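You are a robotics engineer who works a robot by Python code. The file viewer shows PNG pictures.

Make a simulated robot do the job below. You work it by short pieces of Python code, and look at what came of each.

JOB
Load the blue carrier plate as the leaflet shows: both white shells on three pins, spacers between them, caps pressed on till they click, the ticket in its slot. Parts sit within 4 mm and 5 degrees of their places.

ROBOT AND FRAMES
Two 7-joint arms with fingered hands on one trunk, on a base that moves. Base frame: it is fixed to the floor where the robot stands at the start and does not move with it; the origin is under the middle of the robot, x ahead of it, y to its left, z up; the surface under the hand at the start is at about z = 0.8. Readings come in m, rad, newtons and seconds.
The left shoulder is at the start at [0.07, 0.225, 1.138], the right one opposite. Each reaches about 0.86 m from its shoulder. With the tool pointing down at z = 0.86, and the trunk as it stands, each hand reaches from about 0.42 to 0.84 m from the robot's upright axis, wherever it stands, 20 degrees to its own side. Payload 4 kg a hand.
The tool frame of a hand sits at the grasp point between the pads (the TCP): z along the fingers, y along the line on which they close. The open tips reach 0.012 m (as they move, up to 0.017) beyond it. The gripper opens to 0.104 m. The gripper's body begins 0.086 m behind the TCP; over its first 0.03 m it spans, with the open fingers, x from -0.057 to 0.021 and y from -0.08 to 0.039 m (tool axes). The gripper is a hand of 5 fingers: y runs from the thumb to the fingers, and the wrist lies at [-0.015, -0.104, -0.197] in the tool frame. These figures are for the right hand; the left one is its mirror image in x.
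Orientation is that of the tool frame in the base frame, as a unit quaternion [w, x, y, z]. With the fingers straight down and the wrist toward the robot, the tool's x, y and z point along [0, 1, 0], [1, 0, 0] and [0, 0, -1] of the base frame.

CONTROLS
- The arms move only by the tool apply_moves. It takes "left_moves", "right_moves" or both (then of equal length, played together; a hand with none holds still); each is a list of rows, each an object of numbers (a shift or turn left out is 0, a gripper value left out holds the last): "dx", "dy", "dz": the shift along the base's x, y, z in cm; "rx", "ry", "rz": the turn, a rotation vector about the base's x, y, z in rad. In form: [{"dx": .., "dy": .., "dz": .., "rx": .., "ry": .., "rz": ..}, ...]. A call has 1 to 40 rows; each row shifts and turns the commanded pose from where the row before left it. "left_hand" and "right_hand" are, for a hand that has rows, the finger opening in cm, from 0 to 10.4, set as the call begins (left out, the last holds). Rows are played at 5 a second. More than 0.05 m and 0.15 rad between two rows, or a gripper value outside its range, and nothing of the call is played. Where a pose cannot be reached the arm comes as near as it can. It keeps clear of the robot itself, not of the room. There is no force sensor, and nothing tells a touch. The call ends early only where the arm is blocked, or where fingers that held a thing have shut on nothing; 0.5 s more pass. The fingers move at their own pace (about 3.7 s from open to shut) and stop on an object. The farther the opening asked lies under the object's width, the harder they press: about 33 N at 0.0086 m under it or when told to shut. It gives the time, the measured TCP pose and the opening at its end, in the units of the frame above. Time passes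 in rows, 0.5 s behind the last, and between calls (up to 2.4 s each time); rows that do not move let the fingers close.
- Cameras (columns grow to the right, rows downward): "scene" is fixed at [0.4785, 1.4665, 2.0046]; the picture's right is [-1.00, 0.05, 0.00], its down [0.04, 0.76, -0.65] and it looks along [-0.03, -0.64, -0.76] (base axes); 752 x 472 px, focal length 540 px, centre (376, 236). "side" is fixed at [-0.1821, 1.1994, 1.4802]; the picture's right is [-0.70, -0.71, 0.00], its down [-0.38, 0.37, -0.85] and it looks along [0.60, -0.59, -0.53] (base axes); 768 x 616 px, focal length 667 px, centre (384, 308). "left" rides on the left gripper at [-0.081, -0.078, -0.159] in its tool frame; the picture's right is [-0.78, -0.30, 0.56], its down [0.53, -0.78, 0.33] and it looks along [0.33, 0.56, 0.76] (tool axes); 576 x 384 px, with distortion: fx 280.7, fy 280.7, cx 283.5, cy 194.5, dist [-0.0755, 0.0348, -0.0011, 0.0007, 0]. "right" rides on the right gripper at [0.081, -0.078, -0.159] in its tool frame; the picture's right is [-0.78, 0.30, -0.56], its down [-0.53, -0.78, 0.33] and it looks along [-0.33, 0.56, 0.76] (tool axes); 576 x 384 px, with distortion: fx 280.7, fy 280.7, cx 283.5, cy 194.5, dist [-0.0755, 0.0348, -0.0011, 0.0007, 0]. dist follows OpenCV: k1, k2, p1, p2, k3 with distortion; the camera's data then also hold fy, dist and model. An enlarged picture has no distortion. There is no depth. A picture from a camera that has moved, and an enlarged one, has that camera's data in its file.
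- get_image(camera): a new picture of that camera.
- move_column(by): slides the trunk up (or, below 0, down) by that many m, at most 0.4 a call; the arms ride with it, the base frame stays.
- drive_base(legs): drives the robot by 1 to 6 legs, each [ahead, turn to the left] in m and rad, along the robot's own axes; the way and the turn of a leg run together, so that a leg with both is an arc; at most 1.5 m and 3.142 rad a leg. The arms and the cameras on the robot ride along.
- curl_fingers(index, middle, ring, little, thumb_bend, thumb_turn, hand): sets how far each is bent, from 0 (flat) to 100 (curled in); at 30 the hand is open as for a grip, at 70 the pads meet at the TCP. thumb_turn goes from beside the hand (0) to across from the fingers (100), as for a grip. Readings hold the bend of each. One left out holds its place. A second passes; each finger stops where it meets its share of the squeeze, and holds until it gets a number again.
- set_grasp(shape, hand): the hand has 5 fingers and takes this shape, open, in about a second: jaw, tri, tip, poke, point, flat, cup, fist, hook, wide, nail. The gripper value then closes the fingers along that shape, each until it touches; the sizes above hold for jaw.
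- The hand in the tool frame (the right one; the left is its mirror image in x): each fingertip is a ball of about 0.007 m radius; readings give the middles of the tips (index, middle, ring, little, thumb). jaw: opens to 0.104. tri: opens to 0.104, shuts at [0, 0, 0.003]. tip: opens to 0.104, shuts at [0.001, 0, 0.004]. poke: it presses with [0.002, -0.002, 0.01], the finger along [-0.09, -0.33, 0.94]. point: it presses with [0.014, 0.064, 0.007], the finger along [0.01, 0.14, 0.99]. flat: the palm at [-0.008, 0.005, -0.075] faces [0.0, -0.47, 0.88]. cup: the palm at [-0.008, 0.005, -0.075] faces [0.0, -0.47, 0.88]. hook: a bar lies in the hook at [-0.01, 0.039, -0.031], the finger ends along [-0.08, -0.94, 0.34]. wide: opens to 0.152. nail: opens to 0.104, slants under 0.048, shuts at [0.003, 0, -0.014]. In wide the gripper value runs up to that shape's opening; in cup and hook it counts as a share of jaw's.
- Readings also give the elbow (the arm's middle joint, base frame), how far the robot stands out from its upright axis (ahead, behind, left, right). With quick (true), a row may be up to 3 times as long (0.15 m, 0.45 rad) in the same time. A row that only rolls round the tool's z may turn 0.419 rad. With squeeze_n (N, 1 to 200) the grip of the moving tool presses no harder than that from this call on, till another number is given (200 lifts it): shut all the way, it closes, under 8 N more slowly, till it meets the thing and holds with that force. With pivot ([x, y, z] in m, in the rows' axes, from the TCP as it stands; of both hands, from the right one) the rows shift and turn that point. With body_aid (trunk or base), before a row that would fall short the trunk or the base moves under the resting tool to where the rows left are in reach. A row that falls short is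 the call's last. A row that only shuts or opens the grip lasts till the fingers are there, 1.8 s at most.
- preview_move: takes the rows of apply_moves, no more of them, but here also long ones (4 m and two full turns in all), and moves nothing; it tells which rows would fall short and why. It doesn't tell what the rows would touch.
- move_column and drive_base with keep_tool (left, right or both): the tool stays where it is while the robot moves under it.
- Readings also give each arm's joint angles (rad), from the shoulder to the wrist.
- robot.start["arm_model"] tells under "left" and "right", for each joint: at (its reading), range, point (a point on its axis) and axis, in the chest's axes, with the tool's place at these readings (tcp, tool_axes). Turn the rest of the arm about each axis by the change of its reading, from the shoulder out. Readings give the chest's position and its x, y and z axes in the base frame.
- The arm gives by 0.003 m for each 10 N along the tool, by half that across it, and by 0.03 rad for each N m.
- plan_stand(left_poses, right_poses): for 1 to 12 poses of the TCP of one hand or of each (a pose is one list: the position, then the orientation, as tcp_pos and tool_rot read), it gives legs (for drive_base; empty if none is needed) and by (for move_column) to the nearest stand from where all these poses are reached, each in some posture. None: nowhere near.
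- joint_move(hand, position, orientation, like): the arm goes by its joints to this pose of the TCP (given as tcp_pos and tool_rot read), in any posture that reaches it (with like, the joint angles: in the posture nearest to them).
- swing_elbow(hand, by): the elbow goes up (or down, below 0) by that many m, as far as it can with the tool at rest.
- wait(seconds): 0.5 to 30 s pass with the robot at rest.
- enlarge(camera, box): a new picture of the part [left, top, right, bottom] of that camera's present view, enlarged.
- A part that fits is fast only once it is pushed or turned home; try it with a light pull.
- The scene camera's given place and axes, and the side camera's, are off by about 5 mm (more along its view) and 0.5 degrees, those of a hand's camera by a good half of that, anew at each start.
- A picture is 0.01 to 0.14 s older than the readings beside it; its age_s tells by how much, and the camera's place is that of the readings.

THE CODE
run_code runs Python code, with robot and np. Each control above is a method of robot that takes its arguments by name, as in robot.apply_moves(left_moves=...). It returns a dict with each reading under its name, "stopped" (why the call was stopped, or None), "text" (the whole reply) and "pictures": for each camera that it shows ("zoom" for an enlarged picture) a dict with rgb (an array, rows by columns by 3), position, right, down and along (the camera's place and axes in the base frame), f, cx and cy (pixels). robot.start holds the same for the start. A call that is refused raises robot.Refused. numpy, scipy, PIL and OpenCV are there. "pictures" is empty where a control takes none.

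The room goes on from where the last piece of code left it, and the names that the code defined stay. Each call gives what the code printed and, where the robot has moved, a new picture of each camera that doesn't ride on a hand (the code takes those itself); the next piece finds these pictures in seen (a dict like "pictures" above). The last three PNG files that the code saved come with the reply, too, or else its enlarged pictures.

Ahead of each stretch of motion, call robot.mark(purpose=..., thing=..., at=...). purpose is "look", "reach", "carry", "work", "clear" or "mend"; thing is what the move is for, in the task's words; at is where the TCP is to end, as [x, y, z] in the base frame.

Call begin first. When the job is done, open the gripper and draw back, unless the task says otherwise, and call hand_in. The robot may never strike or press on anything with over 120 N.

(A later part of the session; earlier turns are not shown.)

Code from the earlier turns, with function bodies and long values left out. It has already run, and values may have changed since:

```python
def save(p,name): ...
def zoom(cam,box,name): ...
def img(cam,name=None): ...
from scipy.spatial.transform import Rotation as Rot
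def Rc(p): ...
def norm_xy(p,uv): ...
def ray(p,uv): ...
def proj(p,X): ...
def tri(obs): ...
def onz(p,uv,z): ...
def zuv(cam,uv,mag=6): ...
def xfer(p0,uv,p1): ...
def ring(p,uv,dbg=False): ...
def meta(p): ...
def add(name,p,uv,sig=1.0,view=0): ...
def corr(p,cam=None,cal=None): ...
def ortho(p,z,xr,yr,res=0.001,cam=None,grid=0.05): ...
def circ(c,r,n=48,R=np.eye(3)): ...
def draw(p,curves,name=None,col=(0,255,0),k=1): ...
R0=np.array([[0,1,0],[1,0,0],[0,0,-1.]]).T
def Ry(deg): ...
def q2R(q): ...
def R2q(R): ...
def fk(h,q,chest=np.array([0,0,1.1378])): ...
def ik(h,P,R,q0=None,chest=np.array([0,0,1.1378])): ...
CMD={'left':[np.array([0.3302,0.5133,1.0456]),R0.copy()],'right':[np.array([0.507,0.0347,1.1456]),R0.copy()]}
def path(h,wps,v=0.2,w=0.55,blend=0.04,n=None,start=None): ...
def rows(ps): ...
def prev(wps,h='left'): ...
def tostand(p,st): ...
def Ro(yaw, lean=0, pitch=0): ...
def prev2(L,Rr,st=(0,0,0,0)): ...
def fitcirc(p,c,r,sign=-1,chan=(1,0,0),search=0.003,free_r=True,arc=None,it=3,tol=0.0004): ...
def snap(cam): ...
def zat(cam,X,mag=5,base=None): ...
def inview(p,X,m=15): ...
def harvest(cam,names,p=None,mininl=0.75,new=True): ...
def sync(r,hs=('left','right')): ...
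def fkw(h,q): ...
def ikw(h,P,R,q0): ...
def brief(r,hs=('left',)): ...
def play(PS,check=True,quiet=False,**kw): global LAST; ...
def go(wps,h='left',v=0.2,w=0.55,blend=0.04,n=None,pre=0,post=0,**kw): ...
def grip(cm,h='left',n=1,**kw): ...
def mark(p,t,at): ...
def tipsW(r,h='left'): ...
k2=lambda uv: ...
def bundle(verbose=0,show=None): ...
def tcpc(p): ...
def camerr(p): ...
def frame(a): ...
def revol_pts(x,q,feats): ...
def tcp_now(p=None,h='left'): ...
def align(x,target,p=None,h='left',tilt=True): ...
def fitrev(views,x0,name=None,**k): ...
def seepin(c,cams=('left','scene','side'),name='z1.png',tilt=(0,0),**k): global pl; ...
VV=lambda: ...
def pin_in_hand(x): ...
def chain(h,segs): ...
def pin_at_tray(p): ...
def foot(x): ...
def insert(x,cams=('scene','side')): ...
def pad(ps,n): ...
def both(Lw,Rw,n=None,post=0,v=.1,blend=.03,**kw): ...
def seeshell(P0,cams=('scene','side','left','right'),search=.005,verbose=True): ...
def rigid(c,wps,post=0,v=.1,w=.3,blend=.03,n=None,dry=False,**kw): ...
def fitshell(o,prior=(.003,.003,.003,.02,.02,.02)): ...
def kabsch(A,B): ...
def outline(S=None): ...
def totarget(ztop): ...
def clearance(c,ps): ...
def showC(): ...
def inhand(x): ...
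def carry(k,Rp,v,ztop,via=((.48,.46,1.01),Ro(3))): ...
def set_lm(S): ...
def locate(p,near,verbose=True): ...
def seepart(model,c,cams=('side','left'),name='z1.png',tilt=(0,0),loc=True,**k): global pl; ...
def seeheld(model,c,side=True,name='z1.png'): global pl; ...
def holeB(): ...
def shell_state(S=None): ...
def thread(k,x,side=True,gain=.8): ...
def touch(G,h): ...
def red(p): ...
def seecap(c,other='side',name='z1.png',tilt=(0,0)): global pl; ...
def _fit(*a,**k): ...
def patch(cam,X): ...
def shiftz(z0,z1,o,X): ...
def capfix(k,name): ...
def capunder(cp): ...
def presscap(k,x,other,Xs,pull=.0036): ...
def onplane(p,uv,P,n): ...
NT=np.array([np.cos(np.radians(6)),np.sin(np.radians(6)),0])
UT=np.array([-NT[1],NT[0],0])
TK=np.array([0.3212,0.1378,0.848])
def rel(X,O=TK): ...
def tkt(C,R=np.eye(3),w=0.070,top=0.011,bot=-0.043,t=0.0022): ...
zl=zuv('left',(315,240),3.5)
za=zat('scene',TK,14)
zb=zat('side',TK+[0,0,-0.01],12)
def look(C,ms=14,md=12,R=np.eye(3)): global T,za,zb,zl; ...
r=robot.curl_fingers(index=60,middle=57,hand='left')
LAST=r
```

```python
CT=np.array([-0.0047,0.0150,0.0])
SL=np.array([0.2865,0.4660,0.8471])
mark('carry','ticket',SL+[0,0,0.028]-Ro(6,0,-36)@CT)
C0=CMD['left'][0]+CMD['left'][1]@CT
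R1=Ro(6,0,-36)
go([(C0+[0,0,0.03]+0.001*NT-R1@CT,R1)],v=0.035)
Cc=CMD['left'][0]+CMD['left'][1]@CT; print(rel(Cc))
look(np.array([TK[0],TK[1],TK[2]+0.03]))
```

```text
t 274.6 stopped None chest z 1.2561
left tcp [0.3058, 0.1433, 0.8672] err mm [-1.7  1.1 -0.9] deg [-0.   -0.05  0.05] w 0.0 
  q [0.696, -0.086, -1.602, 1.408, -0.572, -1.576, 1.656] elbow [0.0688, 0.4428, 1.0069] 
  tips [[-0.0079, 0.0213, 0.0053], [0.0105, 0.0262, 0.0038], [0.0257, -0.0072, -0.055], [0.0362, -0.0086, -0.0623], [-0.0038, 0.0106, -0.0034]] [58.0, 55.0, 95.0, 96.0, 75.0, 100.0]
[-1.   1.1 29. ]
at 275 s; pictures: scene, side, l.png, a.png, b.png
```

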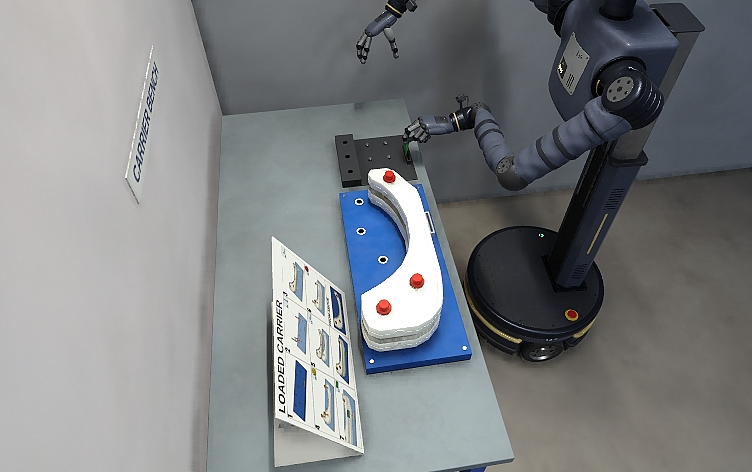

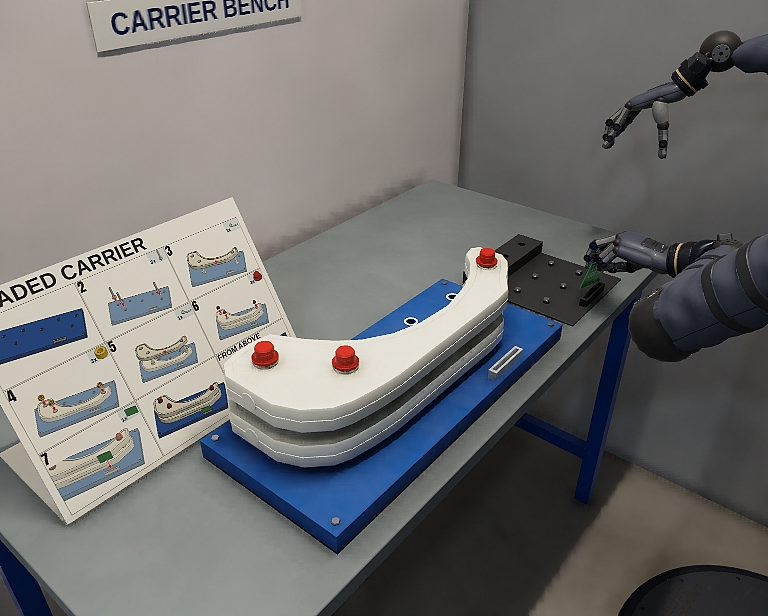

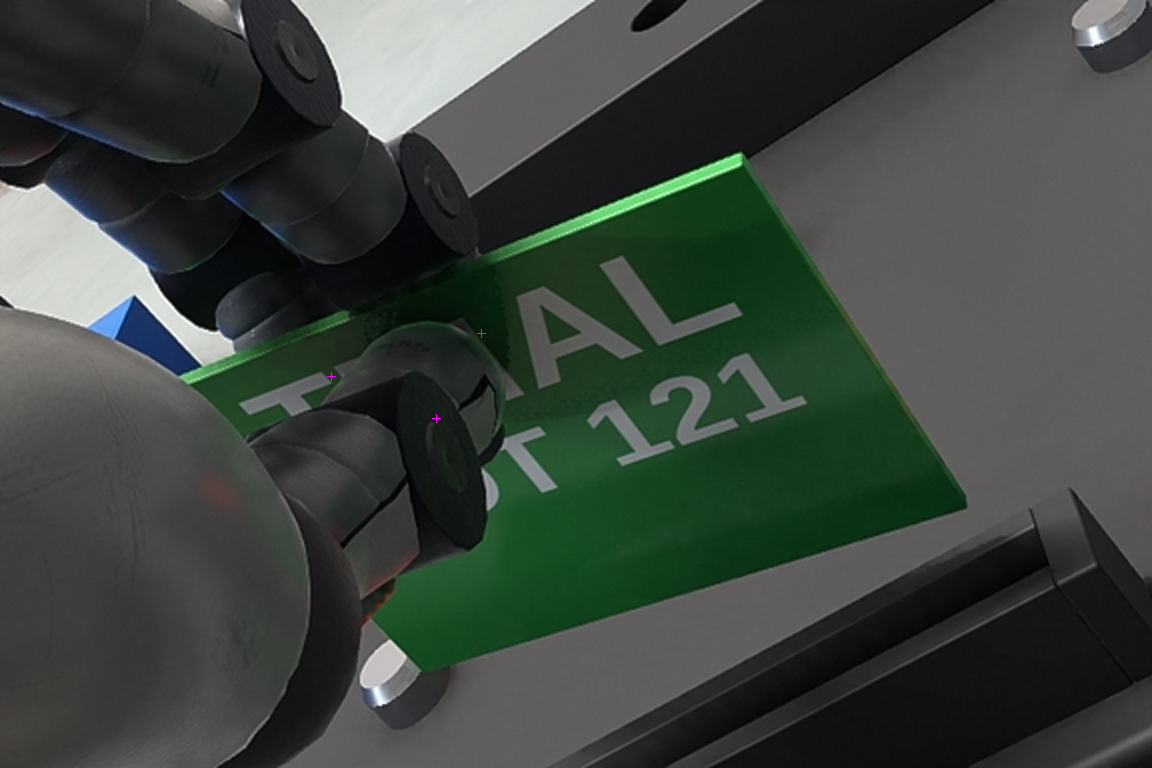

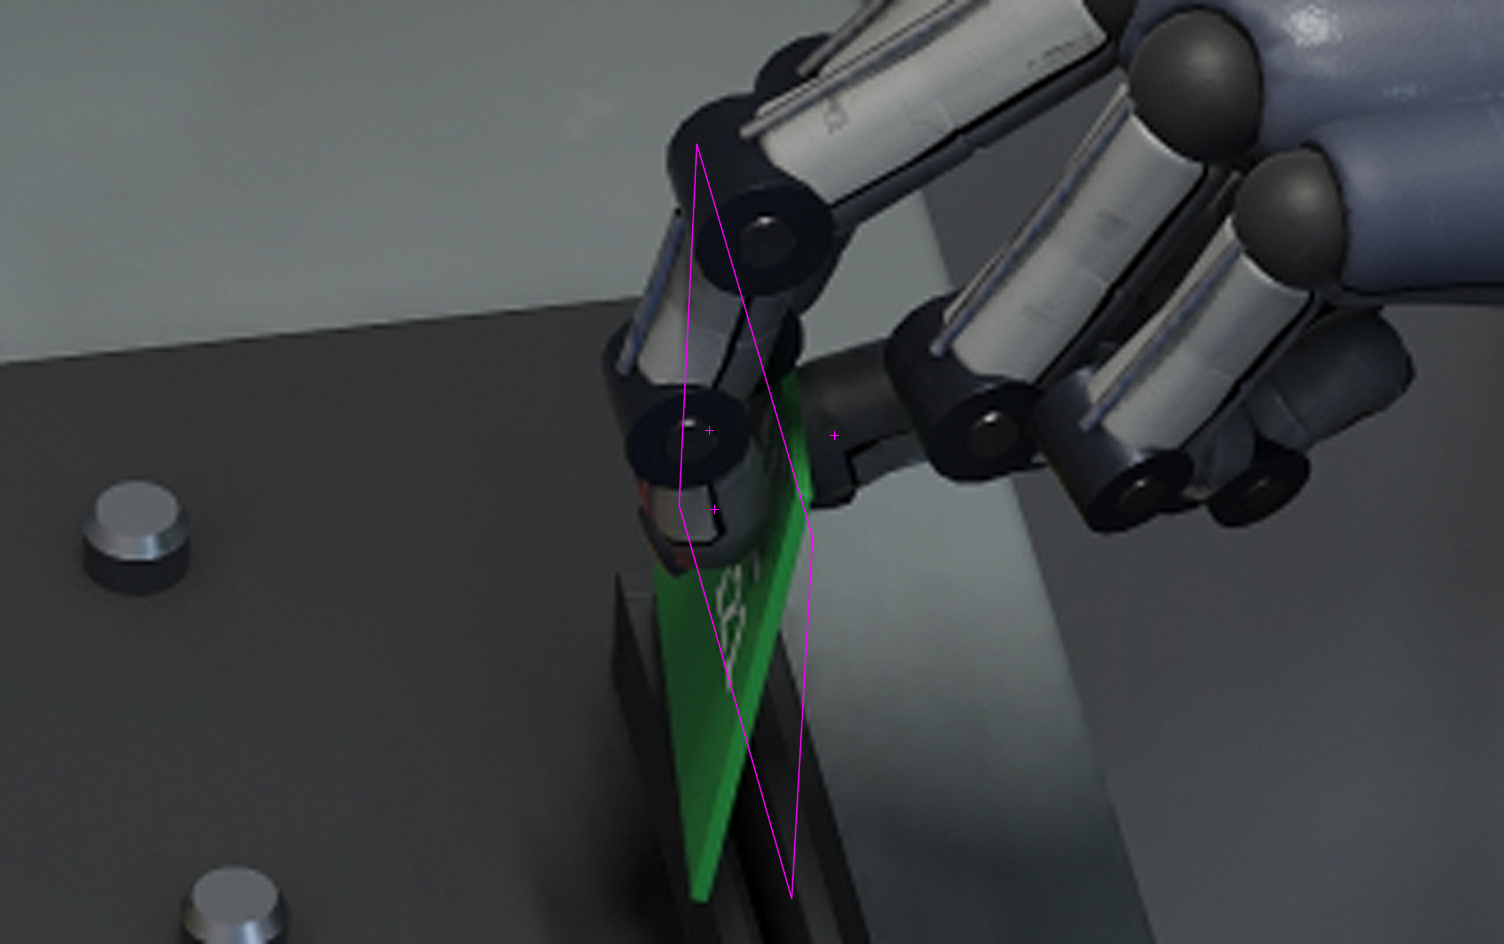

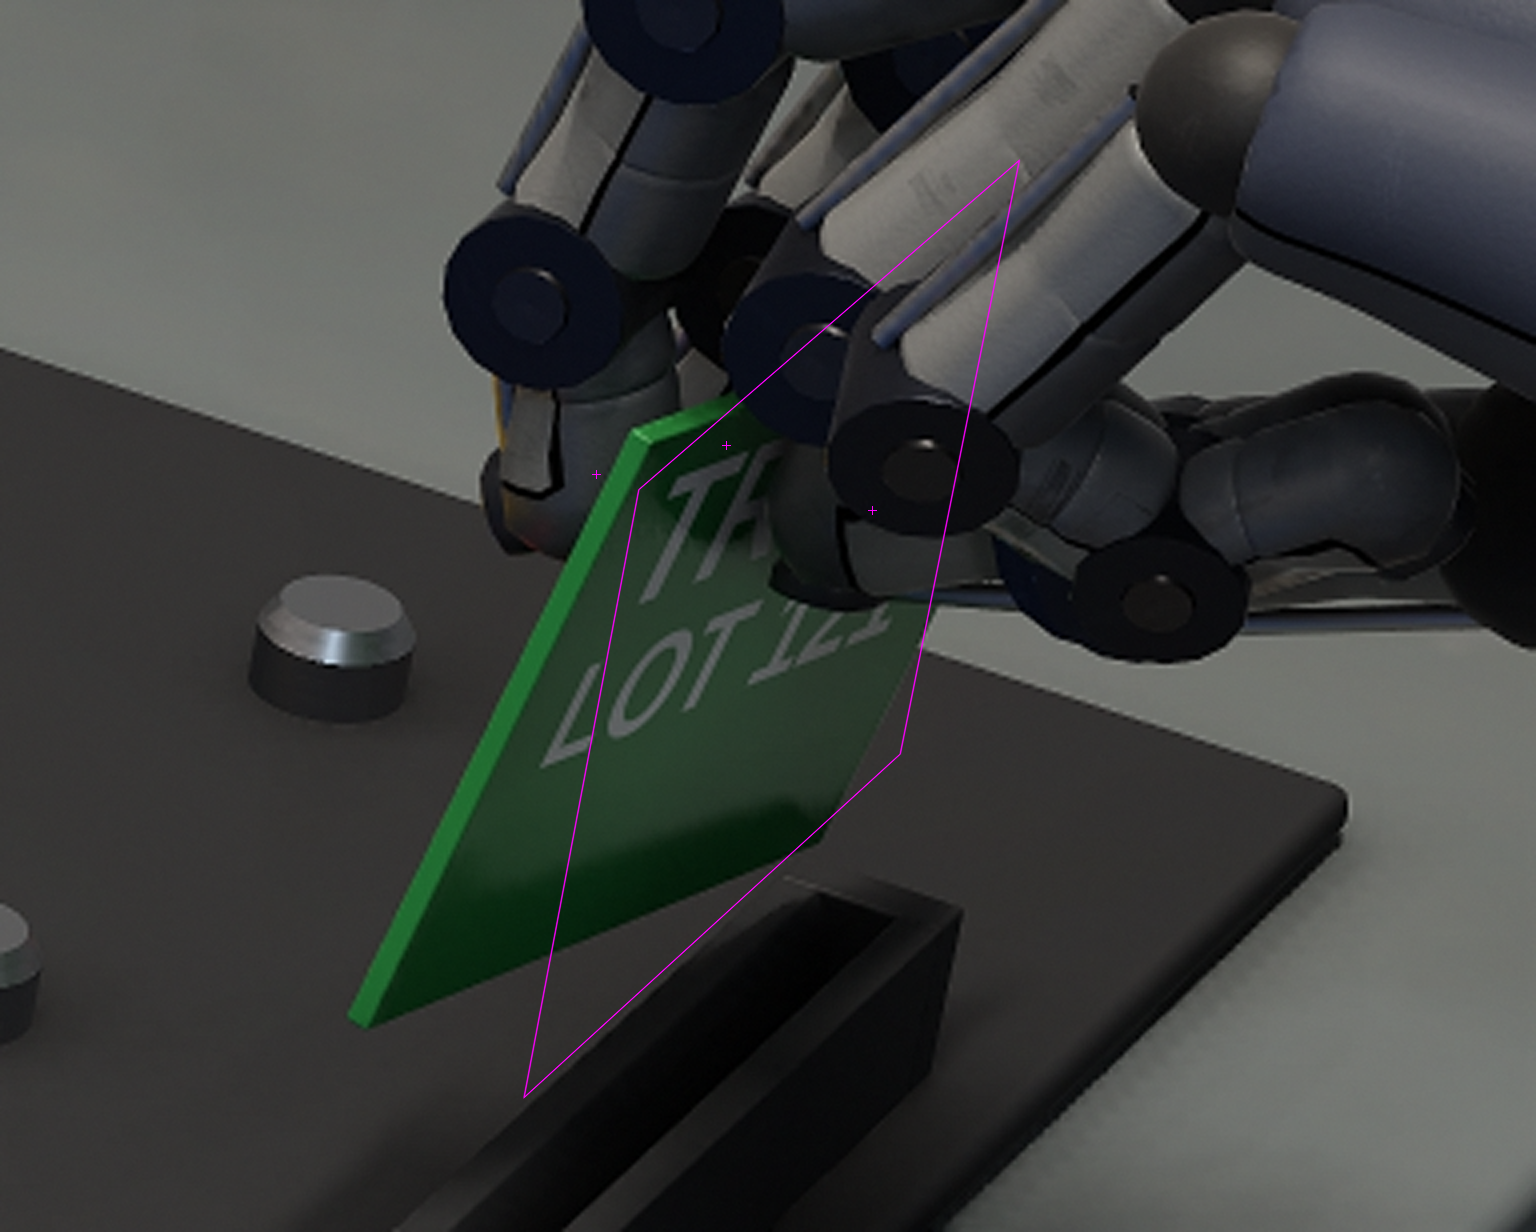

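```python
from scipy.optimize import least_squares
BT=np.c_[NT,UT,[0,0,1]]
def corner(c,W,H,t=0.0022):  # c like 'TL-' ; origin: middle of bottom edge
    return np.array([(-1 if c[2]=='-' else 1)*t/2,(1 if c[1]=='L' else -1)*W/2,H if c[0]=='T' else 0])
def fittk(obs,B0,W=None,H=None):
    def f(x):
        R=BT@Rot.from_rotvec(x[3:6]).as_matrix(); w=W or x[9]; h=H or x[10]; out=[]
        for p,c,uv in obs:
            X=x[:3]+R@corner(c,w,h)
            if p['cam']=='left': X=X+x[6:9]
            q=corr(p); d=np.linalg.norm(X-q['position'])
            out+=list((proj(q,X)-((np.array(uv)+0.5)/2-0.5))*d/q['f']/0.0002)
        return np.r_[out,x[6:9]/0.002,(x[9]-0.07)/0.01,(x[10]-0.054)/0.01]
    s=least_squares(f,np.r_[B0,np.zeros(6),0.07,0.054],x_scale=[1e-3]*3+[1e-2]*3+[1e-3]*5); x=s.x
    print('res mm',np.round(s.fun[:-5]*0.2,2)); print('B',x[:3],'rot(n,u,z) deg',np.round(np.degrees(x[3:6]),2),'camoff',np.round(x[6:9]*1000,1),'W,H',x[9:])
    return x[:3],BT@Rot.from_rotvec(x[3:6]).as_matrix(),x
obs=[(zb,'TL-',(648,444)),(zb,'TL+',(628,432)),(zb,'BL-',(367,1028)),(zb,'BL+',(348,1018)),(zb,'BR-',(820,842)),
(za,'BL-',(707,901)),(za,'BL+',(691,899)),(za,'TL-',(813,499)),(zl,'TR-',(746,166)),(zl,'BR-',(966,508)),(zl,'BL-',(424,671))]
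Bk,Rk,xk=fittk(obs,TK+[0,0,-0.013])
Rneed=BT@Rk.T@CMD['left'][1]
print('needed hand yaw,-lean,pitch',Rot.from_matrix(Rneed@R0.T).as_euler('ZXY',degrees=True))
KN={}
for nm,a,b in [('midPIP',(768,241),(682,18)),('midDIP',(690,440),(529,305)),('ringPIP',(993,434),(815,360)),('litPIP',(1141,492),(920,472)),('litDIP',(1260,487),(1159,604))]:
    X,e=tri([(corr(za),k2(a)),(corr(zb),k2(b))]); KN[nm]=Rk.T@(X-Bk); print(nm,np.round(KN[nm]*1000,1),e*1000)
Pc,Rc_=tcpc(zl); Pc=Pc-xk[6:9]
print('true tcp',Pc,'cmd',CMD['left'][0])
for t in np.array(LAST['left_fingertips'])[[0,1,4]]: print(np.round(Rk.T@(Pc+Rc_@t-Bk)*1000,1))
```

```text
res mm [ 0.23  0.09 -0.05 -0.13  0.19  0.04 -0.12 -0.36 -0.    0.06  0.19  0.18 -0.12  0.11 -0.18  0.1  -0.09  0.04  0.09 -0.08  0.01  0.05]
B [0.3289 0.1412 0.8324] rot(n,u,z) deg [  8.07 -11.16  -7.93] camoff [1.1 0.7 1. ] W,H [0.0699 0.0544]
needed hand yaw,-lean,pitch [ 14.7112  -7.22   -24.2488]
midPIP [11.1 35.3 85.9] [0.4082 0.4082]
midDIP [13.6 32.2 57.8] [0.2569 0.2569]
ringPIP [-16.   50.6  74.8] [0.2951 0.2951]
litPIP [-31.4  62.1  76.9] [0.3084 0.3084]
litDIP [-47.4  49.3  72.2] [0.3624 0.3624]
true tcp [0.3043 0.1424 0.8677] cmd [0.3075 0.1422 0.8681]
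[ 4.7  2.1 43.7]
[ 5.6 21.2 44.7]
[-9.2  4.5 46.6]
at 275 s; pictures: none, as the robot has not moved
```

```python
Bt=CMD['left'][1].T@(Bk-(CMD['left'][0]+Pc)/2)
def tcpB(B,R): return np.array(B)-R@Bt
mark('carry','ticket',tcpB(SL-[0,0,0.015],Rneed))
Rm=CMD['left'][1]; dv=Rot.from_matrix(Rneed@Rm.T).as_rotvec()
Ri=lambda s: Rot.from_rotvec(dv*s).as_matrix()@Rm
go([(tcpB([0.312,0.20,0.866],Ri(0.3)),Ri(0.3)),(tcpB(SL-0.06*UT-0.008*NT+[0,0,0.018],Rneed),Rneed),(tcpB(SL+[0,0,0.007]-0.001*NT,Rneed),Rneed)],v=0.15,blend=0.04)
camerr(snap('left'))
def look2(C,ms=14,md=12):
    global za,zb,zl
    zl=zuv('left',(315,245),3); draw(zl,[],'l.png',k=2)
    za=zat('scene',C,ms); zb=zat('side',C,md)
    draw(za,[],'a.png',k=2); draw(zb,[],'b.png',k=2)
look2(SL+[0,0,0.025])
```

```text
t 277.6 stopped None chest z 1.2559
left tcp [0.2669, 0.4705, 0.8919] err mm [-1.9  0.3 -0.9] deg [ 0.21 -0.3  -0.21] w 0.0 
  q [0.611, 0.929, -1.377, 2.197, -0.325, -1.36, 1.763] elbow [-0.0313, 0.7364, 1.0831] 
  tips [[-0.006, 0.0216, 0.005], [0.0123, 0.0252, 0.003], [0.0257, -0.0072, -0.055], [0.0362, -0.0086, -0.0623], [-0.0028, 0.011, -0.0033]] [58.0, 56.0, 95.0, 96.0, 76.0, 100.0]
cam tcp [0.2647 0.4696 0.8908] err mm [-4.1 -0.6 -2. ] deg [ 0.24 -0.1  -0.09]
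at 278 s; pictures: scene, side, l.png, a.png, b.png
```

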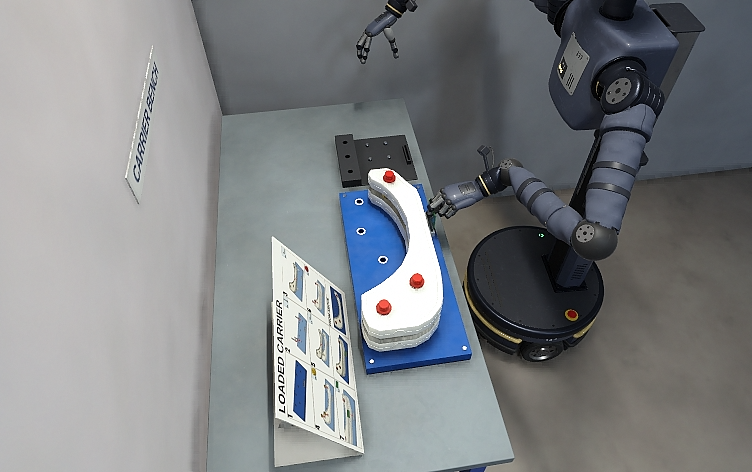

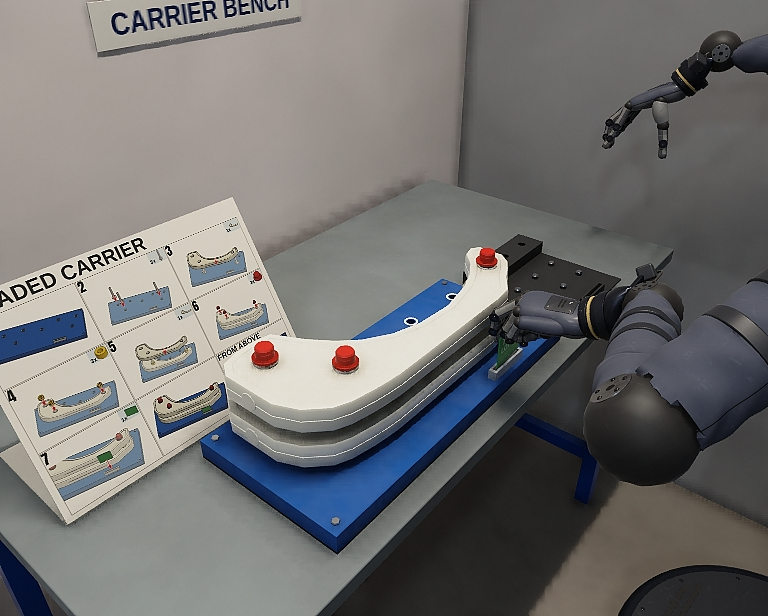

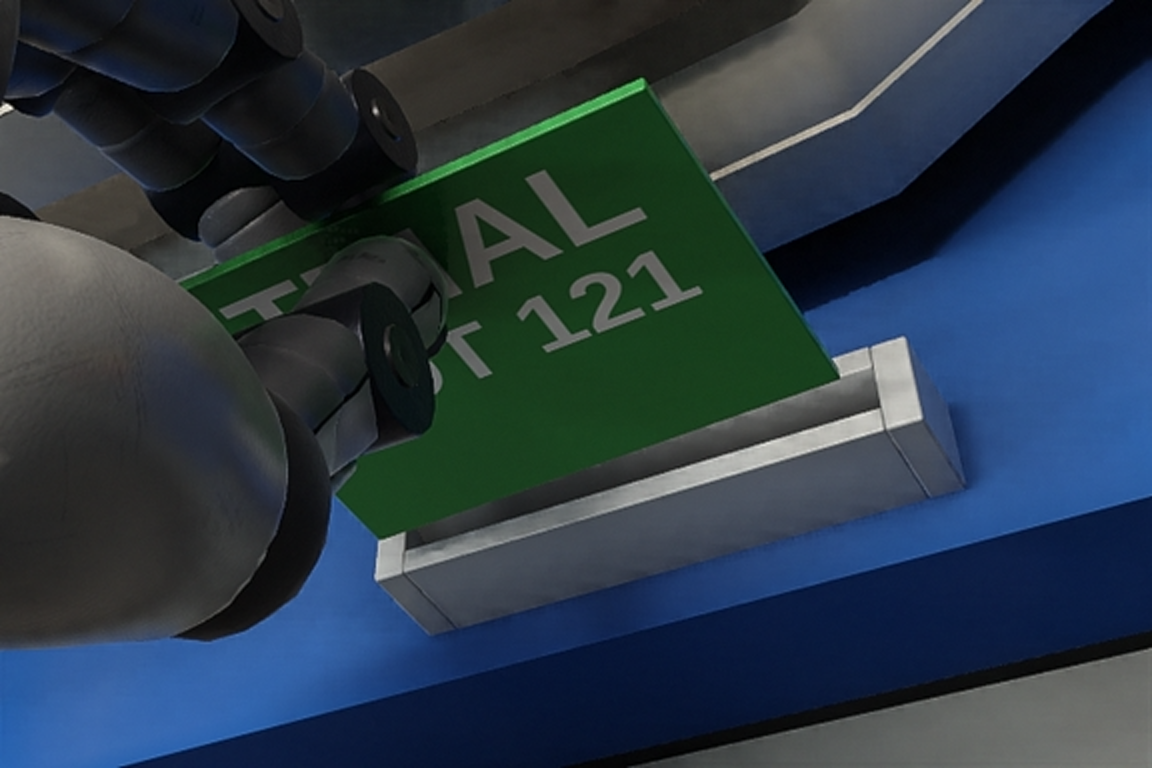

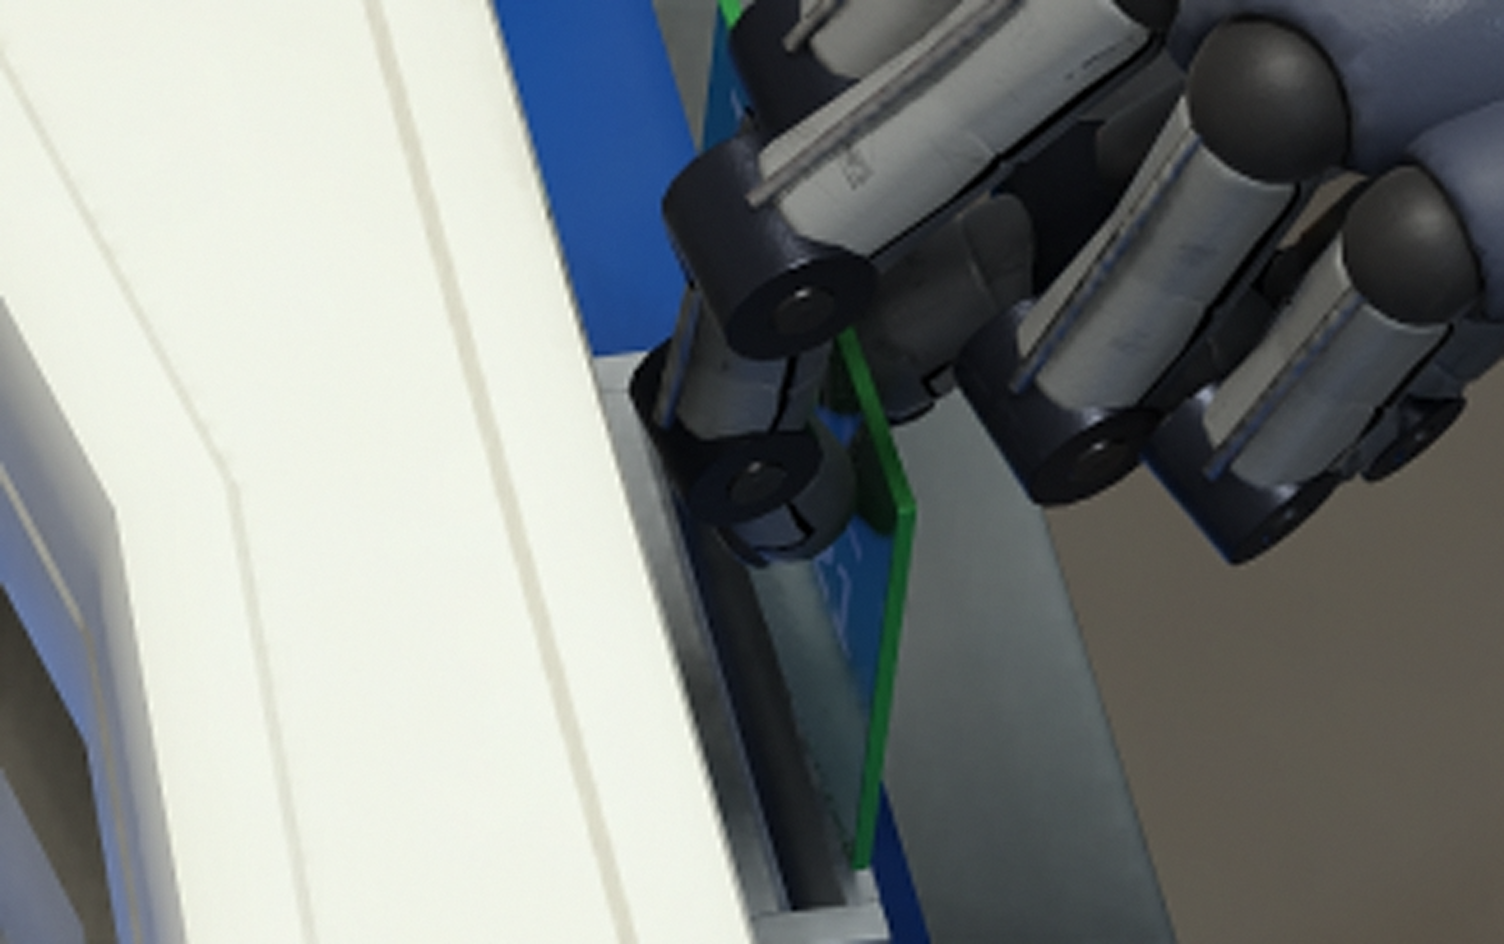

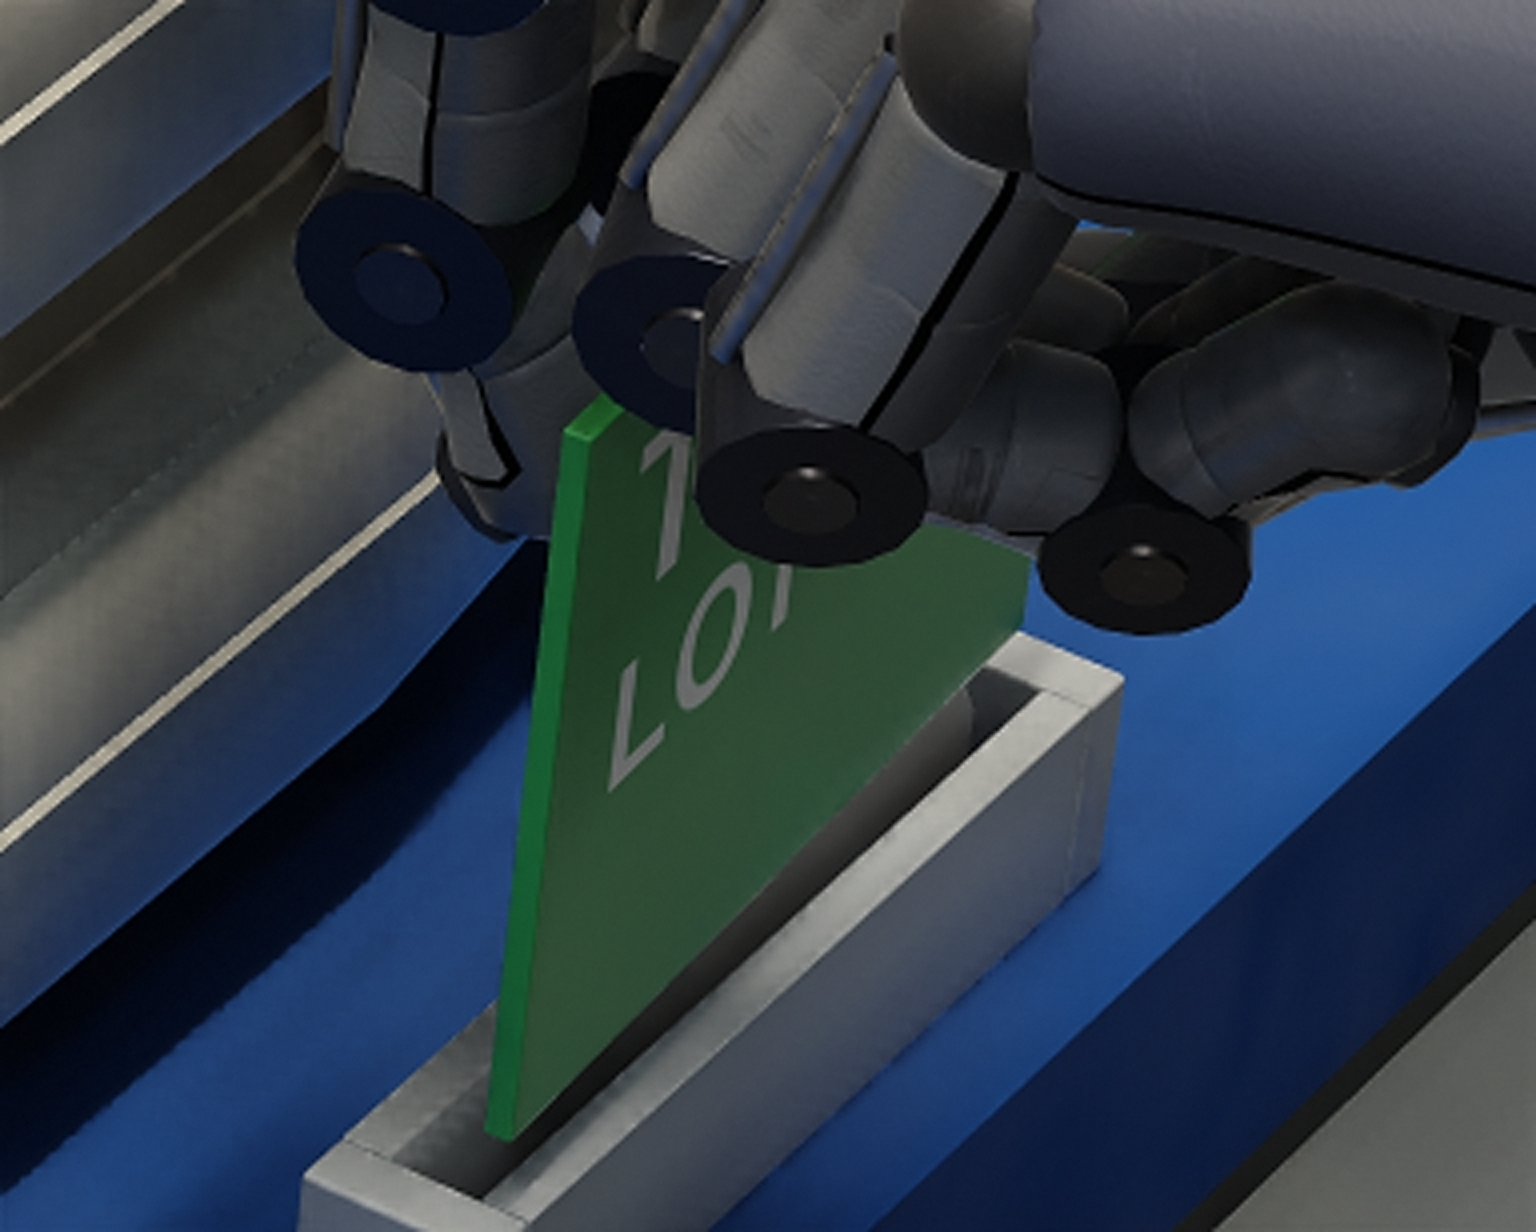

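```python
obs=[(zb,'TL-',(588,442)),(zb,'TL+',(563,432)),(zb,'BL-',(511,1141)),(zb,'BL+',(485,1131)),(zb,'BR-',(1022,626)),
(za,'BL-',(870,866)),(za,'BL+',(854,868)),(za,'TL-',(916,512)),(za,'TL+',(899,514)),(zl,'TR-',(646,90)),(zl,'BR-',(840,377)),(zl,'BL-',(382,538))]
Bk,Rk,xk=fittk(obs,SL+[0,0,0.006]); print('B rel slot',rel(Bk,SL))
ql=corr(zl); ql['position']=ql['position']-xk[6:9]
for nm,a,b in [('in near R',(880,408),(1043,690)),('in near L',(406,552),(482,1199)),('out near R',(922,420),(1124,679)),('foot near R',(967,486),(1098,871))]:
    X,e=tri([(ql,k2(a)),(corr(zb),k2(b))]); print(nm,rel(X,SL),e*1000)
print('in far L',rel(onz(corr(zb),k2((390,1159)),SL[2]),SL),' scene in L',rel(onz(corr(za),k2((792,910)),SL[2]),SL),rel(onz(corr(za),k2((850,905)),SL[2]),SL))
X,e=tri([(corr(za),k2((758,485))),(corr(zb),k2((400,283)))]); print('DIP',rel(X,SL))
print('shell edge',[rel(onz(corr(za),k2(uv),0.944),SL) for uv in[(493,0),(596,358),(752,940)]])
```

```text
res mm [ 0.16  0.21 -0.25  0.07  0.17  0.01 -0.12 -0.16  0.03 -0.04  0.27  0.05 -0.26  0.18  0.22 -0.22 -0.25 -0.1   0.   -0.05 -0.05  0.03  0.02  0.01]
B [0.283  0.4678 0.8537] rot(n,u,z) deg [-0.39 -0.04  2.37] camoff [-0.5 -1.8 -1.5] W,H [0.0697 0.0543]
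B rel slot [-3.3  2.2  6.6]
in near R [ -3.9 -35.3   0.4] [0.1518 0.1518]
in near L [-4.2 36.7  0.5] [0.2814 0.2814]
out near R [ -7.3 -40.2   0.1] [0.2003 0.2003]
foot near R [ -7.  -40.4 -15.8] [0.1006 0.1006]
in far L [ 3.3 36.   0. ]  scene in L [ 1.8 36.1  0. ] [-4.1 36.3  0. ]
DIP [ 9.9 34.8 64.6]
shell edge [array([30.4, -3. , 96.9]), array([30.3, 44.7, 96.9]), array([ 31.2, 118.1,  96.9])]
at 278 s; pictures: none, as the robot has not moved
```

```python
SM=SL+0.00045*UT-0.0003*NT
def tkmove(Bnow,Rnow,Bto,g=1.0):
    P,R=CMD['left']; dR=Rot.from_rotvec(g*Rot.from_matrix(BT@Rnow.T).as_rotvec()).as_matrix()
    return Bto+dR@(P-Bnow),dR@R
P,R=tkmove(Bk,Rk,SM+[0,0,0.002]-0.0002*NT+0.0002*UT)
go([(P,R)],n=3)
look2(SL+[0,0,0.015])
```

```text
t 278.5 stopped None chest z 1.2559
left tcp [0.2717, 0.4709, 0.8883] err mm [-0.2  1.6  0.1] deg [0.04 0.25 0.09] w 0.0 
  q [0.62, 0.939, -1.379, 2.18, -0.311, -1.304, 1.749] elbow [-0.03, 0.7407, 1.0883] 
  tips [[-0.006, 0.0216, 0.005], [0.0123, 0.0252, 0.003], [0.0257, -0.0072, -0.055], [0.0362, -0.0086, -0.0623], [-0.0028, 0.011, -0.0033]] [58.0, 56.0, 95.0, 96.0, 76.0, 100.0]
at 279 s; pictures: scene, side, l.png, a.png, b.png
```

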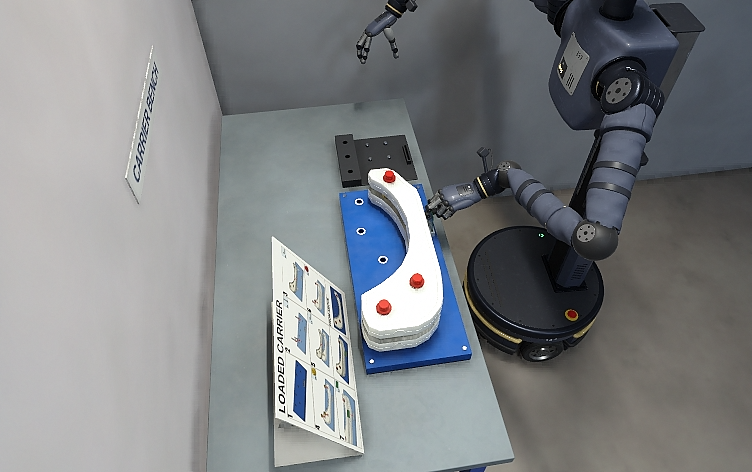

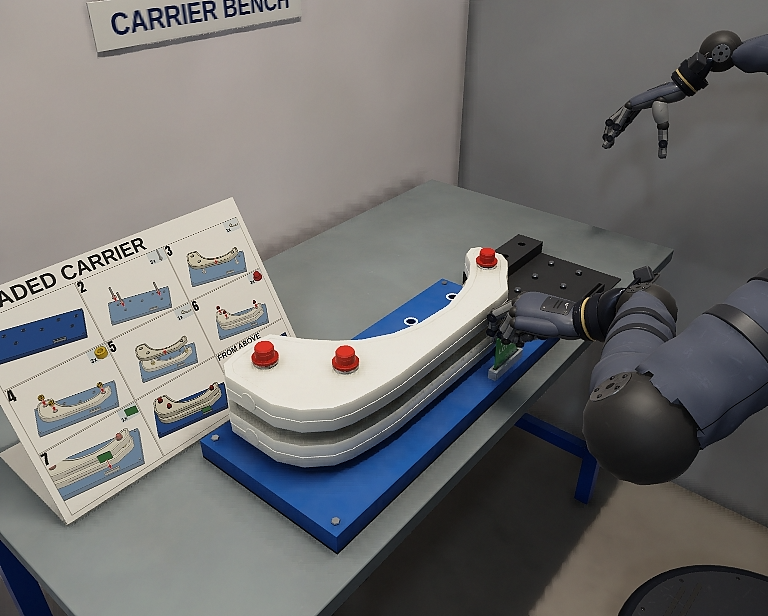

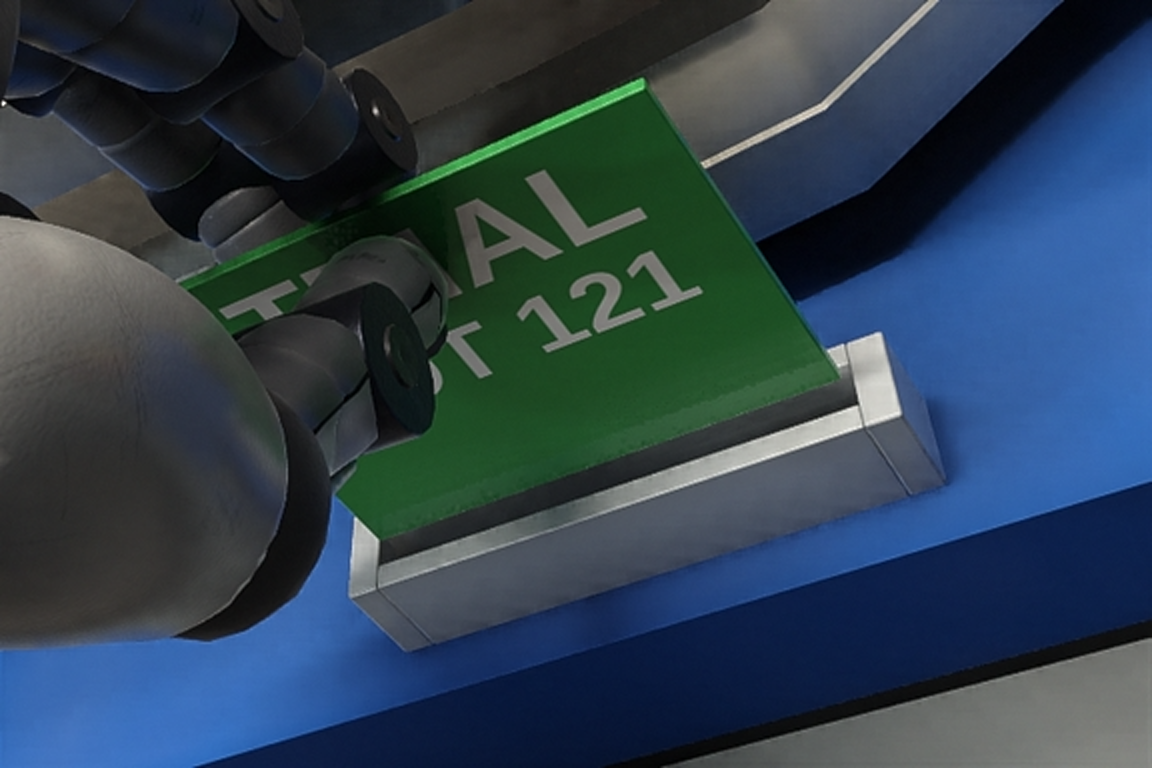

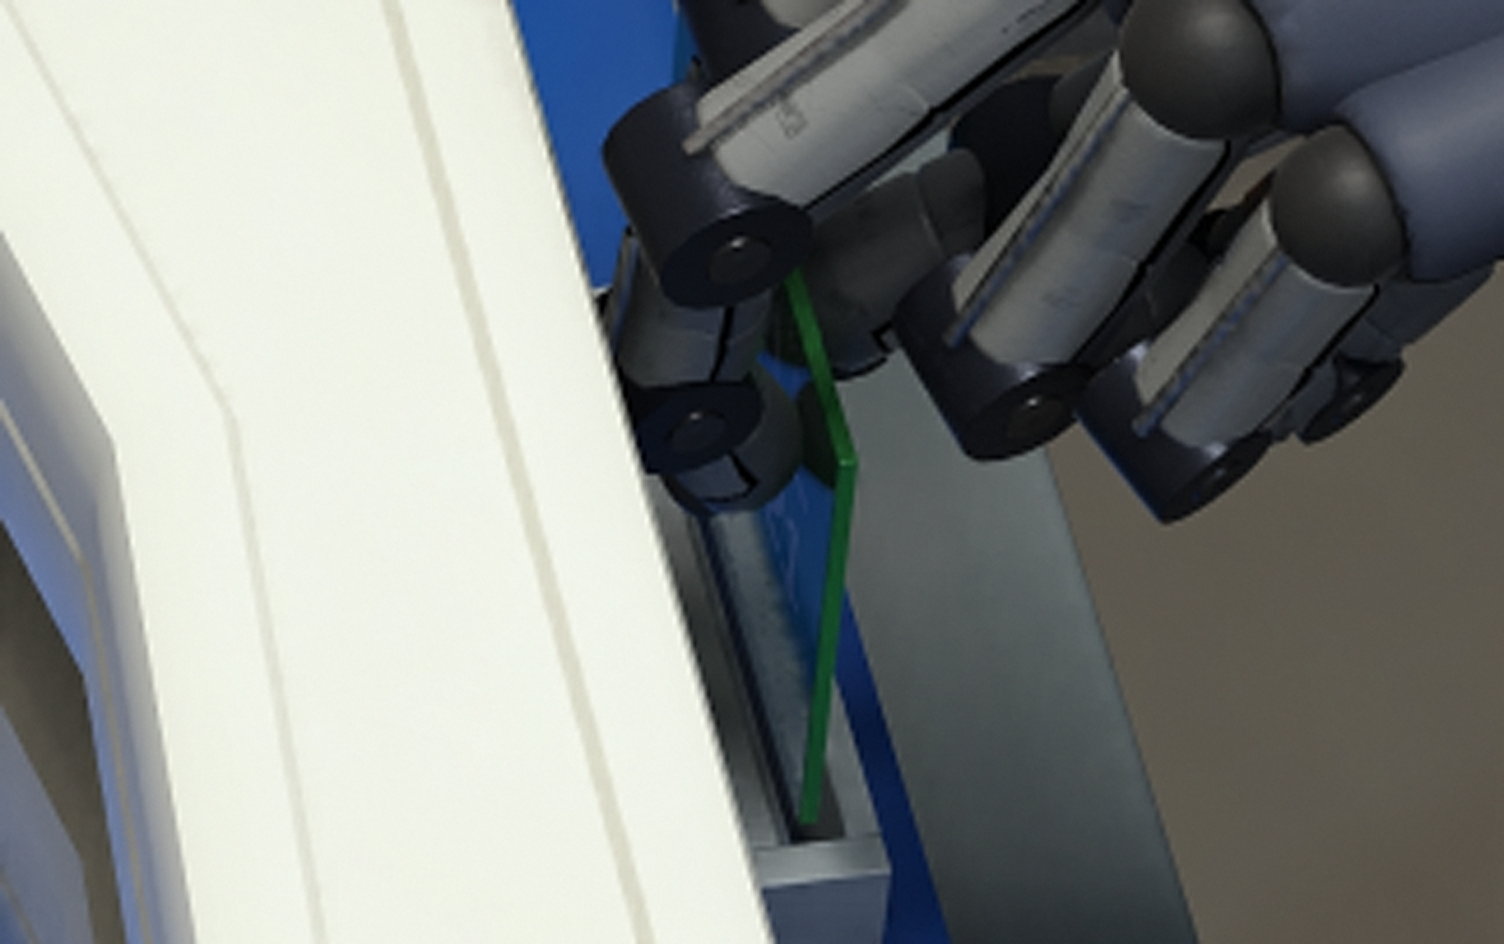

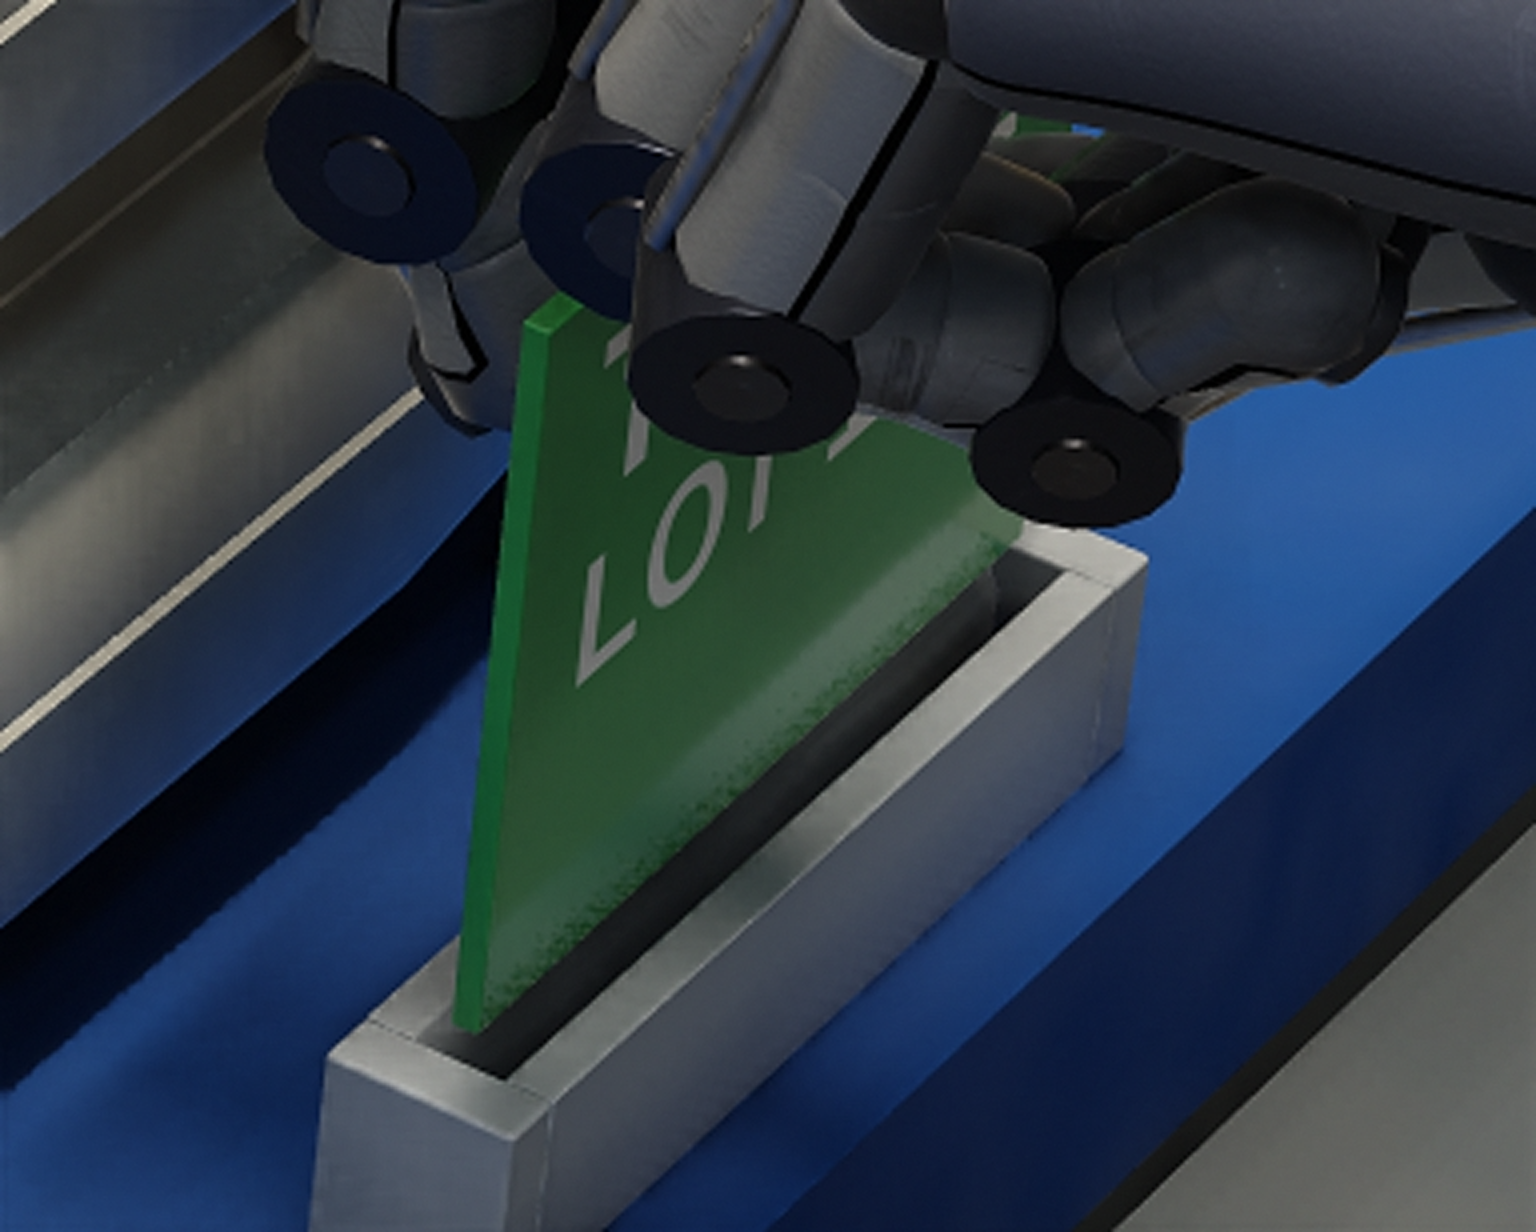

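```python
obs=[(zb,'TL-',(550,333)),(zb,'TL+',(523,322)),(zb,'BL-',(479,1034)),(zb,'BL+',(454,1025)),(zb,'BR-',(1021,535)),
(za,'BL-',(817,822)),(za,'BL+',(800,824)),(za,'TL-',(857,463)),(za,'TL+',(839,464)),(zl,'TR-',(646,90)),(zl,'BR-',(840,377)),(zl,'BL-',(382,538))]
Bk,Rk,xk=fittk(obs,SL+[0,0,0.002]); print('B rel slot',rel(Bk,SL))
ql=corr(zl); ql['position']=ql['position']-xk[6:9]
for nm,a,b in [('in near R',(858,405),(1066,571)),('in near L',(379,566),(507,1080)),('BR',(840,377),(1021,535)),('BL',(382,538),(479,1034))]:
    X,e=tri([(ql,k2(a)),(corr(zb),k2(b))]); print(nm,rel(X,SL),e*1000)
```

```text
res mm [ 0.06  0.19 -0.18  0.09  0.03  0.12 -0.28 -0.14  0.07  0.07  0.23 -0.13 -0.21 -0.05  0.22 -0.22 -0.17 -0.04  0.02 -0.12 -0.07  0.    0.04  0.12]
B [0.2868 0.4664 0.8492] rot(n,u,z) deg [-0.16  0.38  0.41] camoff [ 1.7 -0.  -1.1] W,H [0.07   0.0546]
B rel slot [0.3 0.4 2.1]
in near R [ -3.7 -35.6  -0. ] [0.1994 0.1994]
in near L [-4.1 36.7  0.5] [0.1579 0.1579]
BR [ -0.4 -34.7   2.1] [0.0526 0.0526]
BL [-1.  35.3  2.1] [0.002 0.002]
at 279 s; pictures: none, as the robot has not moved
```

```python
P,R=tkmove(Bk,Rk,Bk-0.0004*NT+0.0001*UT+[0,0,-0.0172],g=0.6)
go([(P,R)],n=6)
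look2(SL+[0,0,0.015])
```

```text
t 280.1 stopped None chest z 1.2559
left tcp [0.2705, 0.4692, 0.8708] err mm [-0.8 -0.1 -0.1] deg [ 0.34 -0.    0.2 ] w 0.0 
  q [0.59, 0.918, -1.389, 2.135, -0.365, -1.285, 1.772] elbow [-0.0322, 0.7373, 1.0788] 
  tips [[-0.006, 0.0216, 0.005], [0.0123, 0.0252, 0.003], [0.0257, -0.0072, -0.055], [0.0362, -0.0086, -0.0623], [-0.0028, 0.011, -0.0033]] [58.0, 56.0, 95.0, 96.0, 76.0, 100.0]
at 280 s; pictures: scene, side, l.png, a.png, b.png
```

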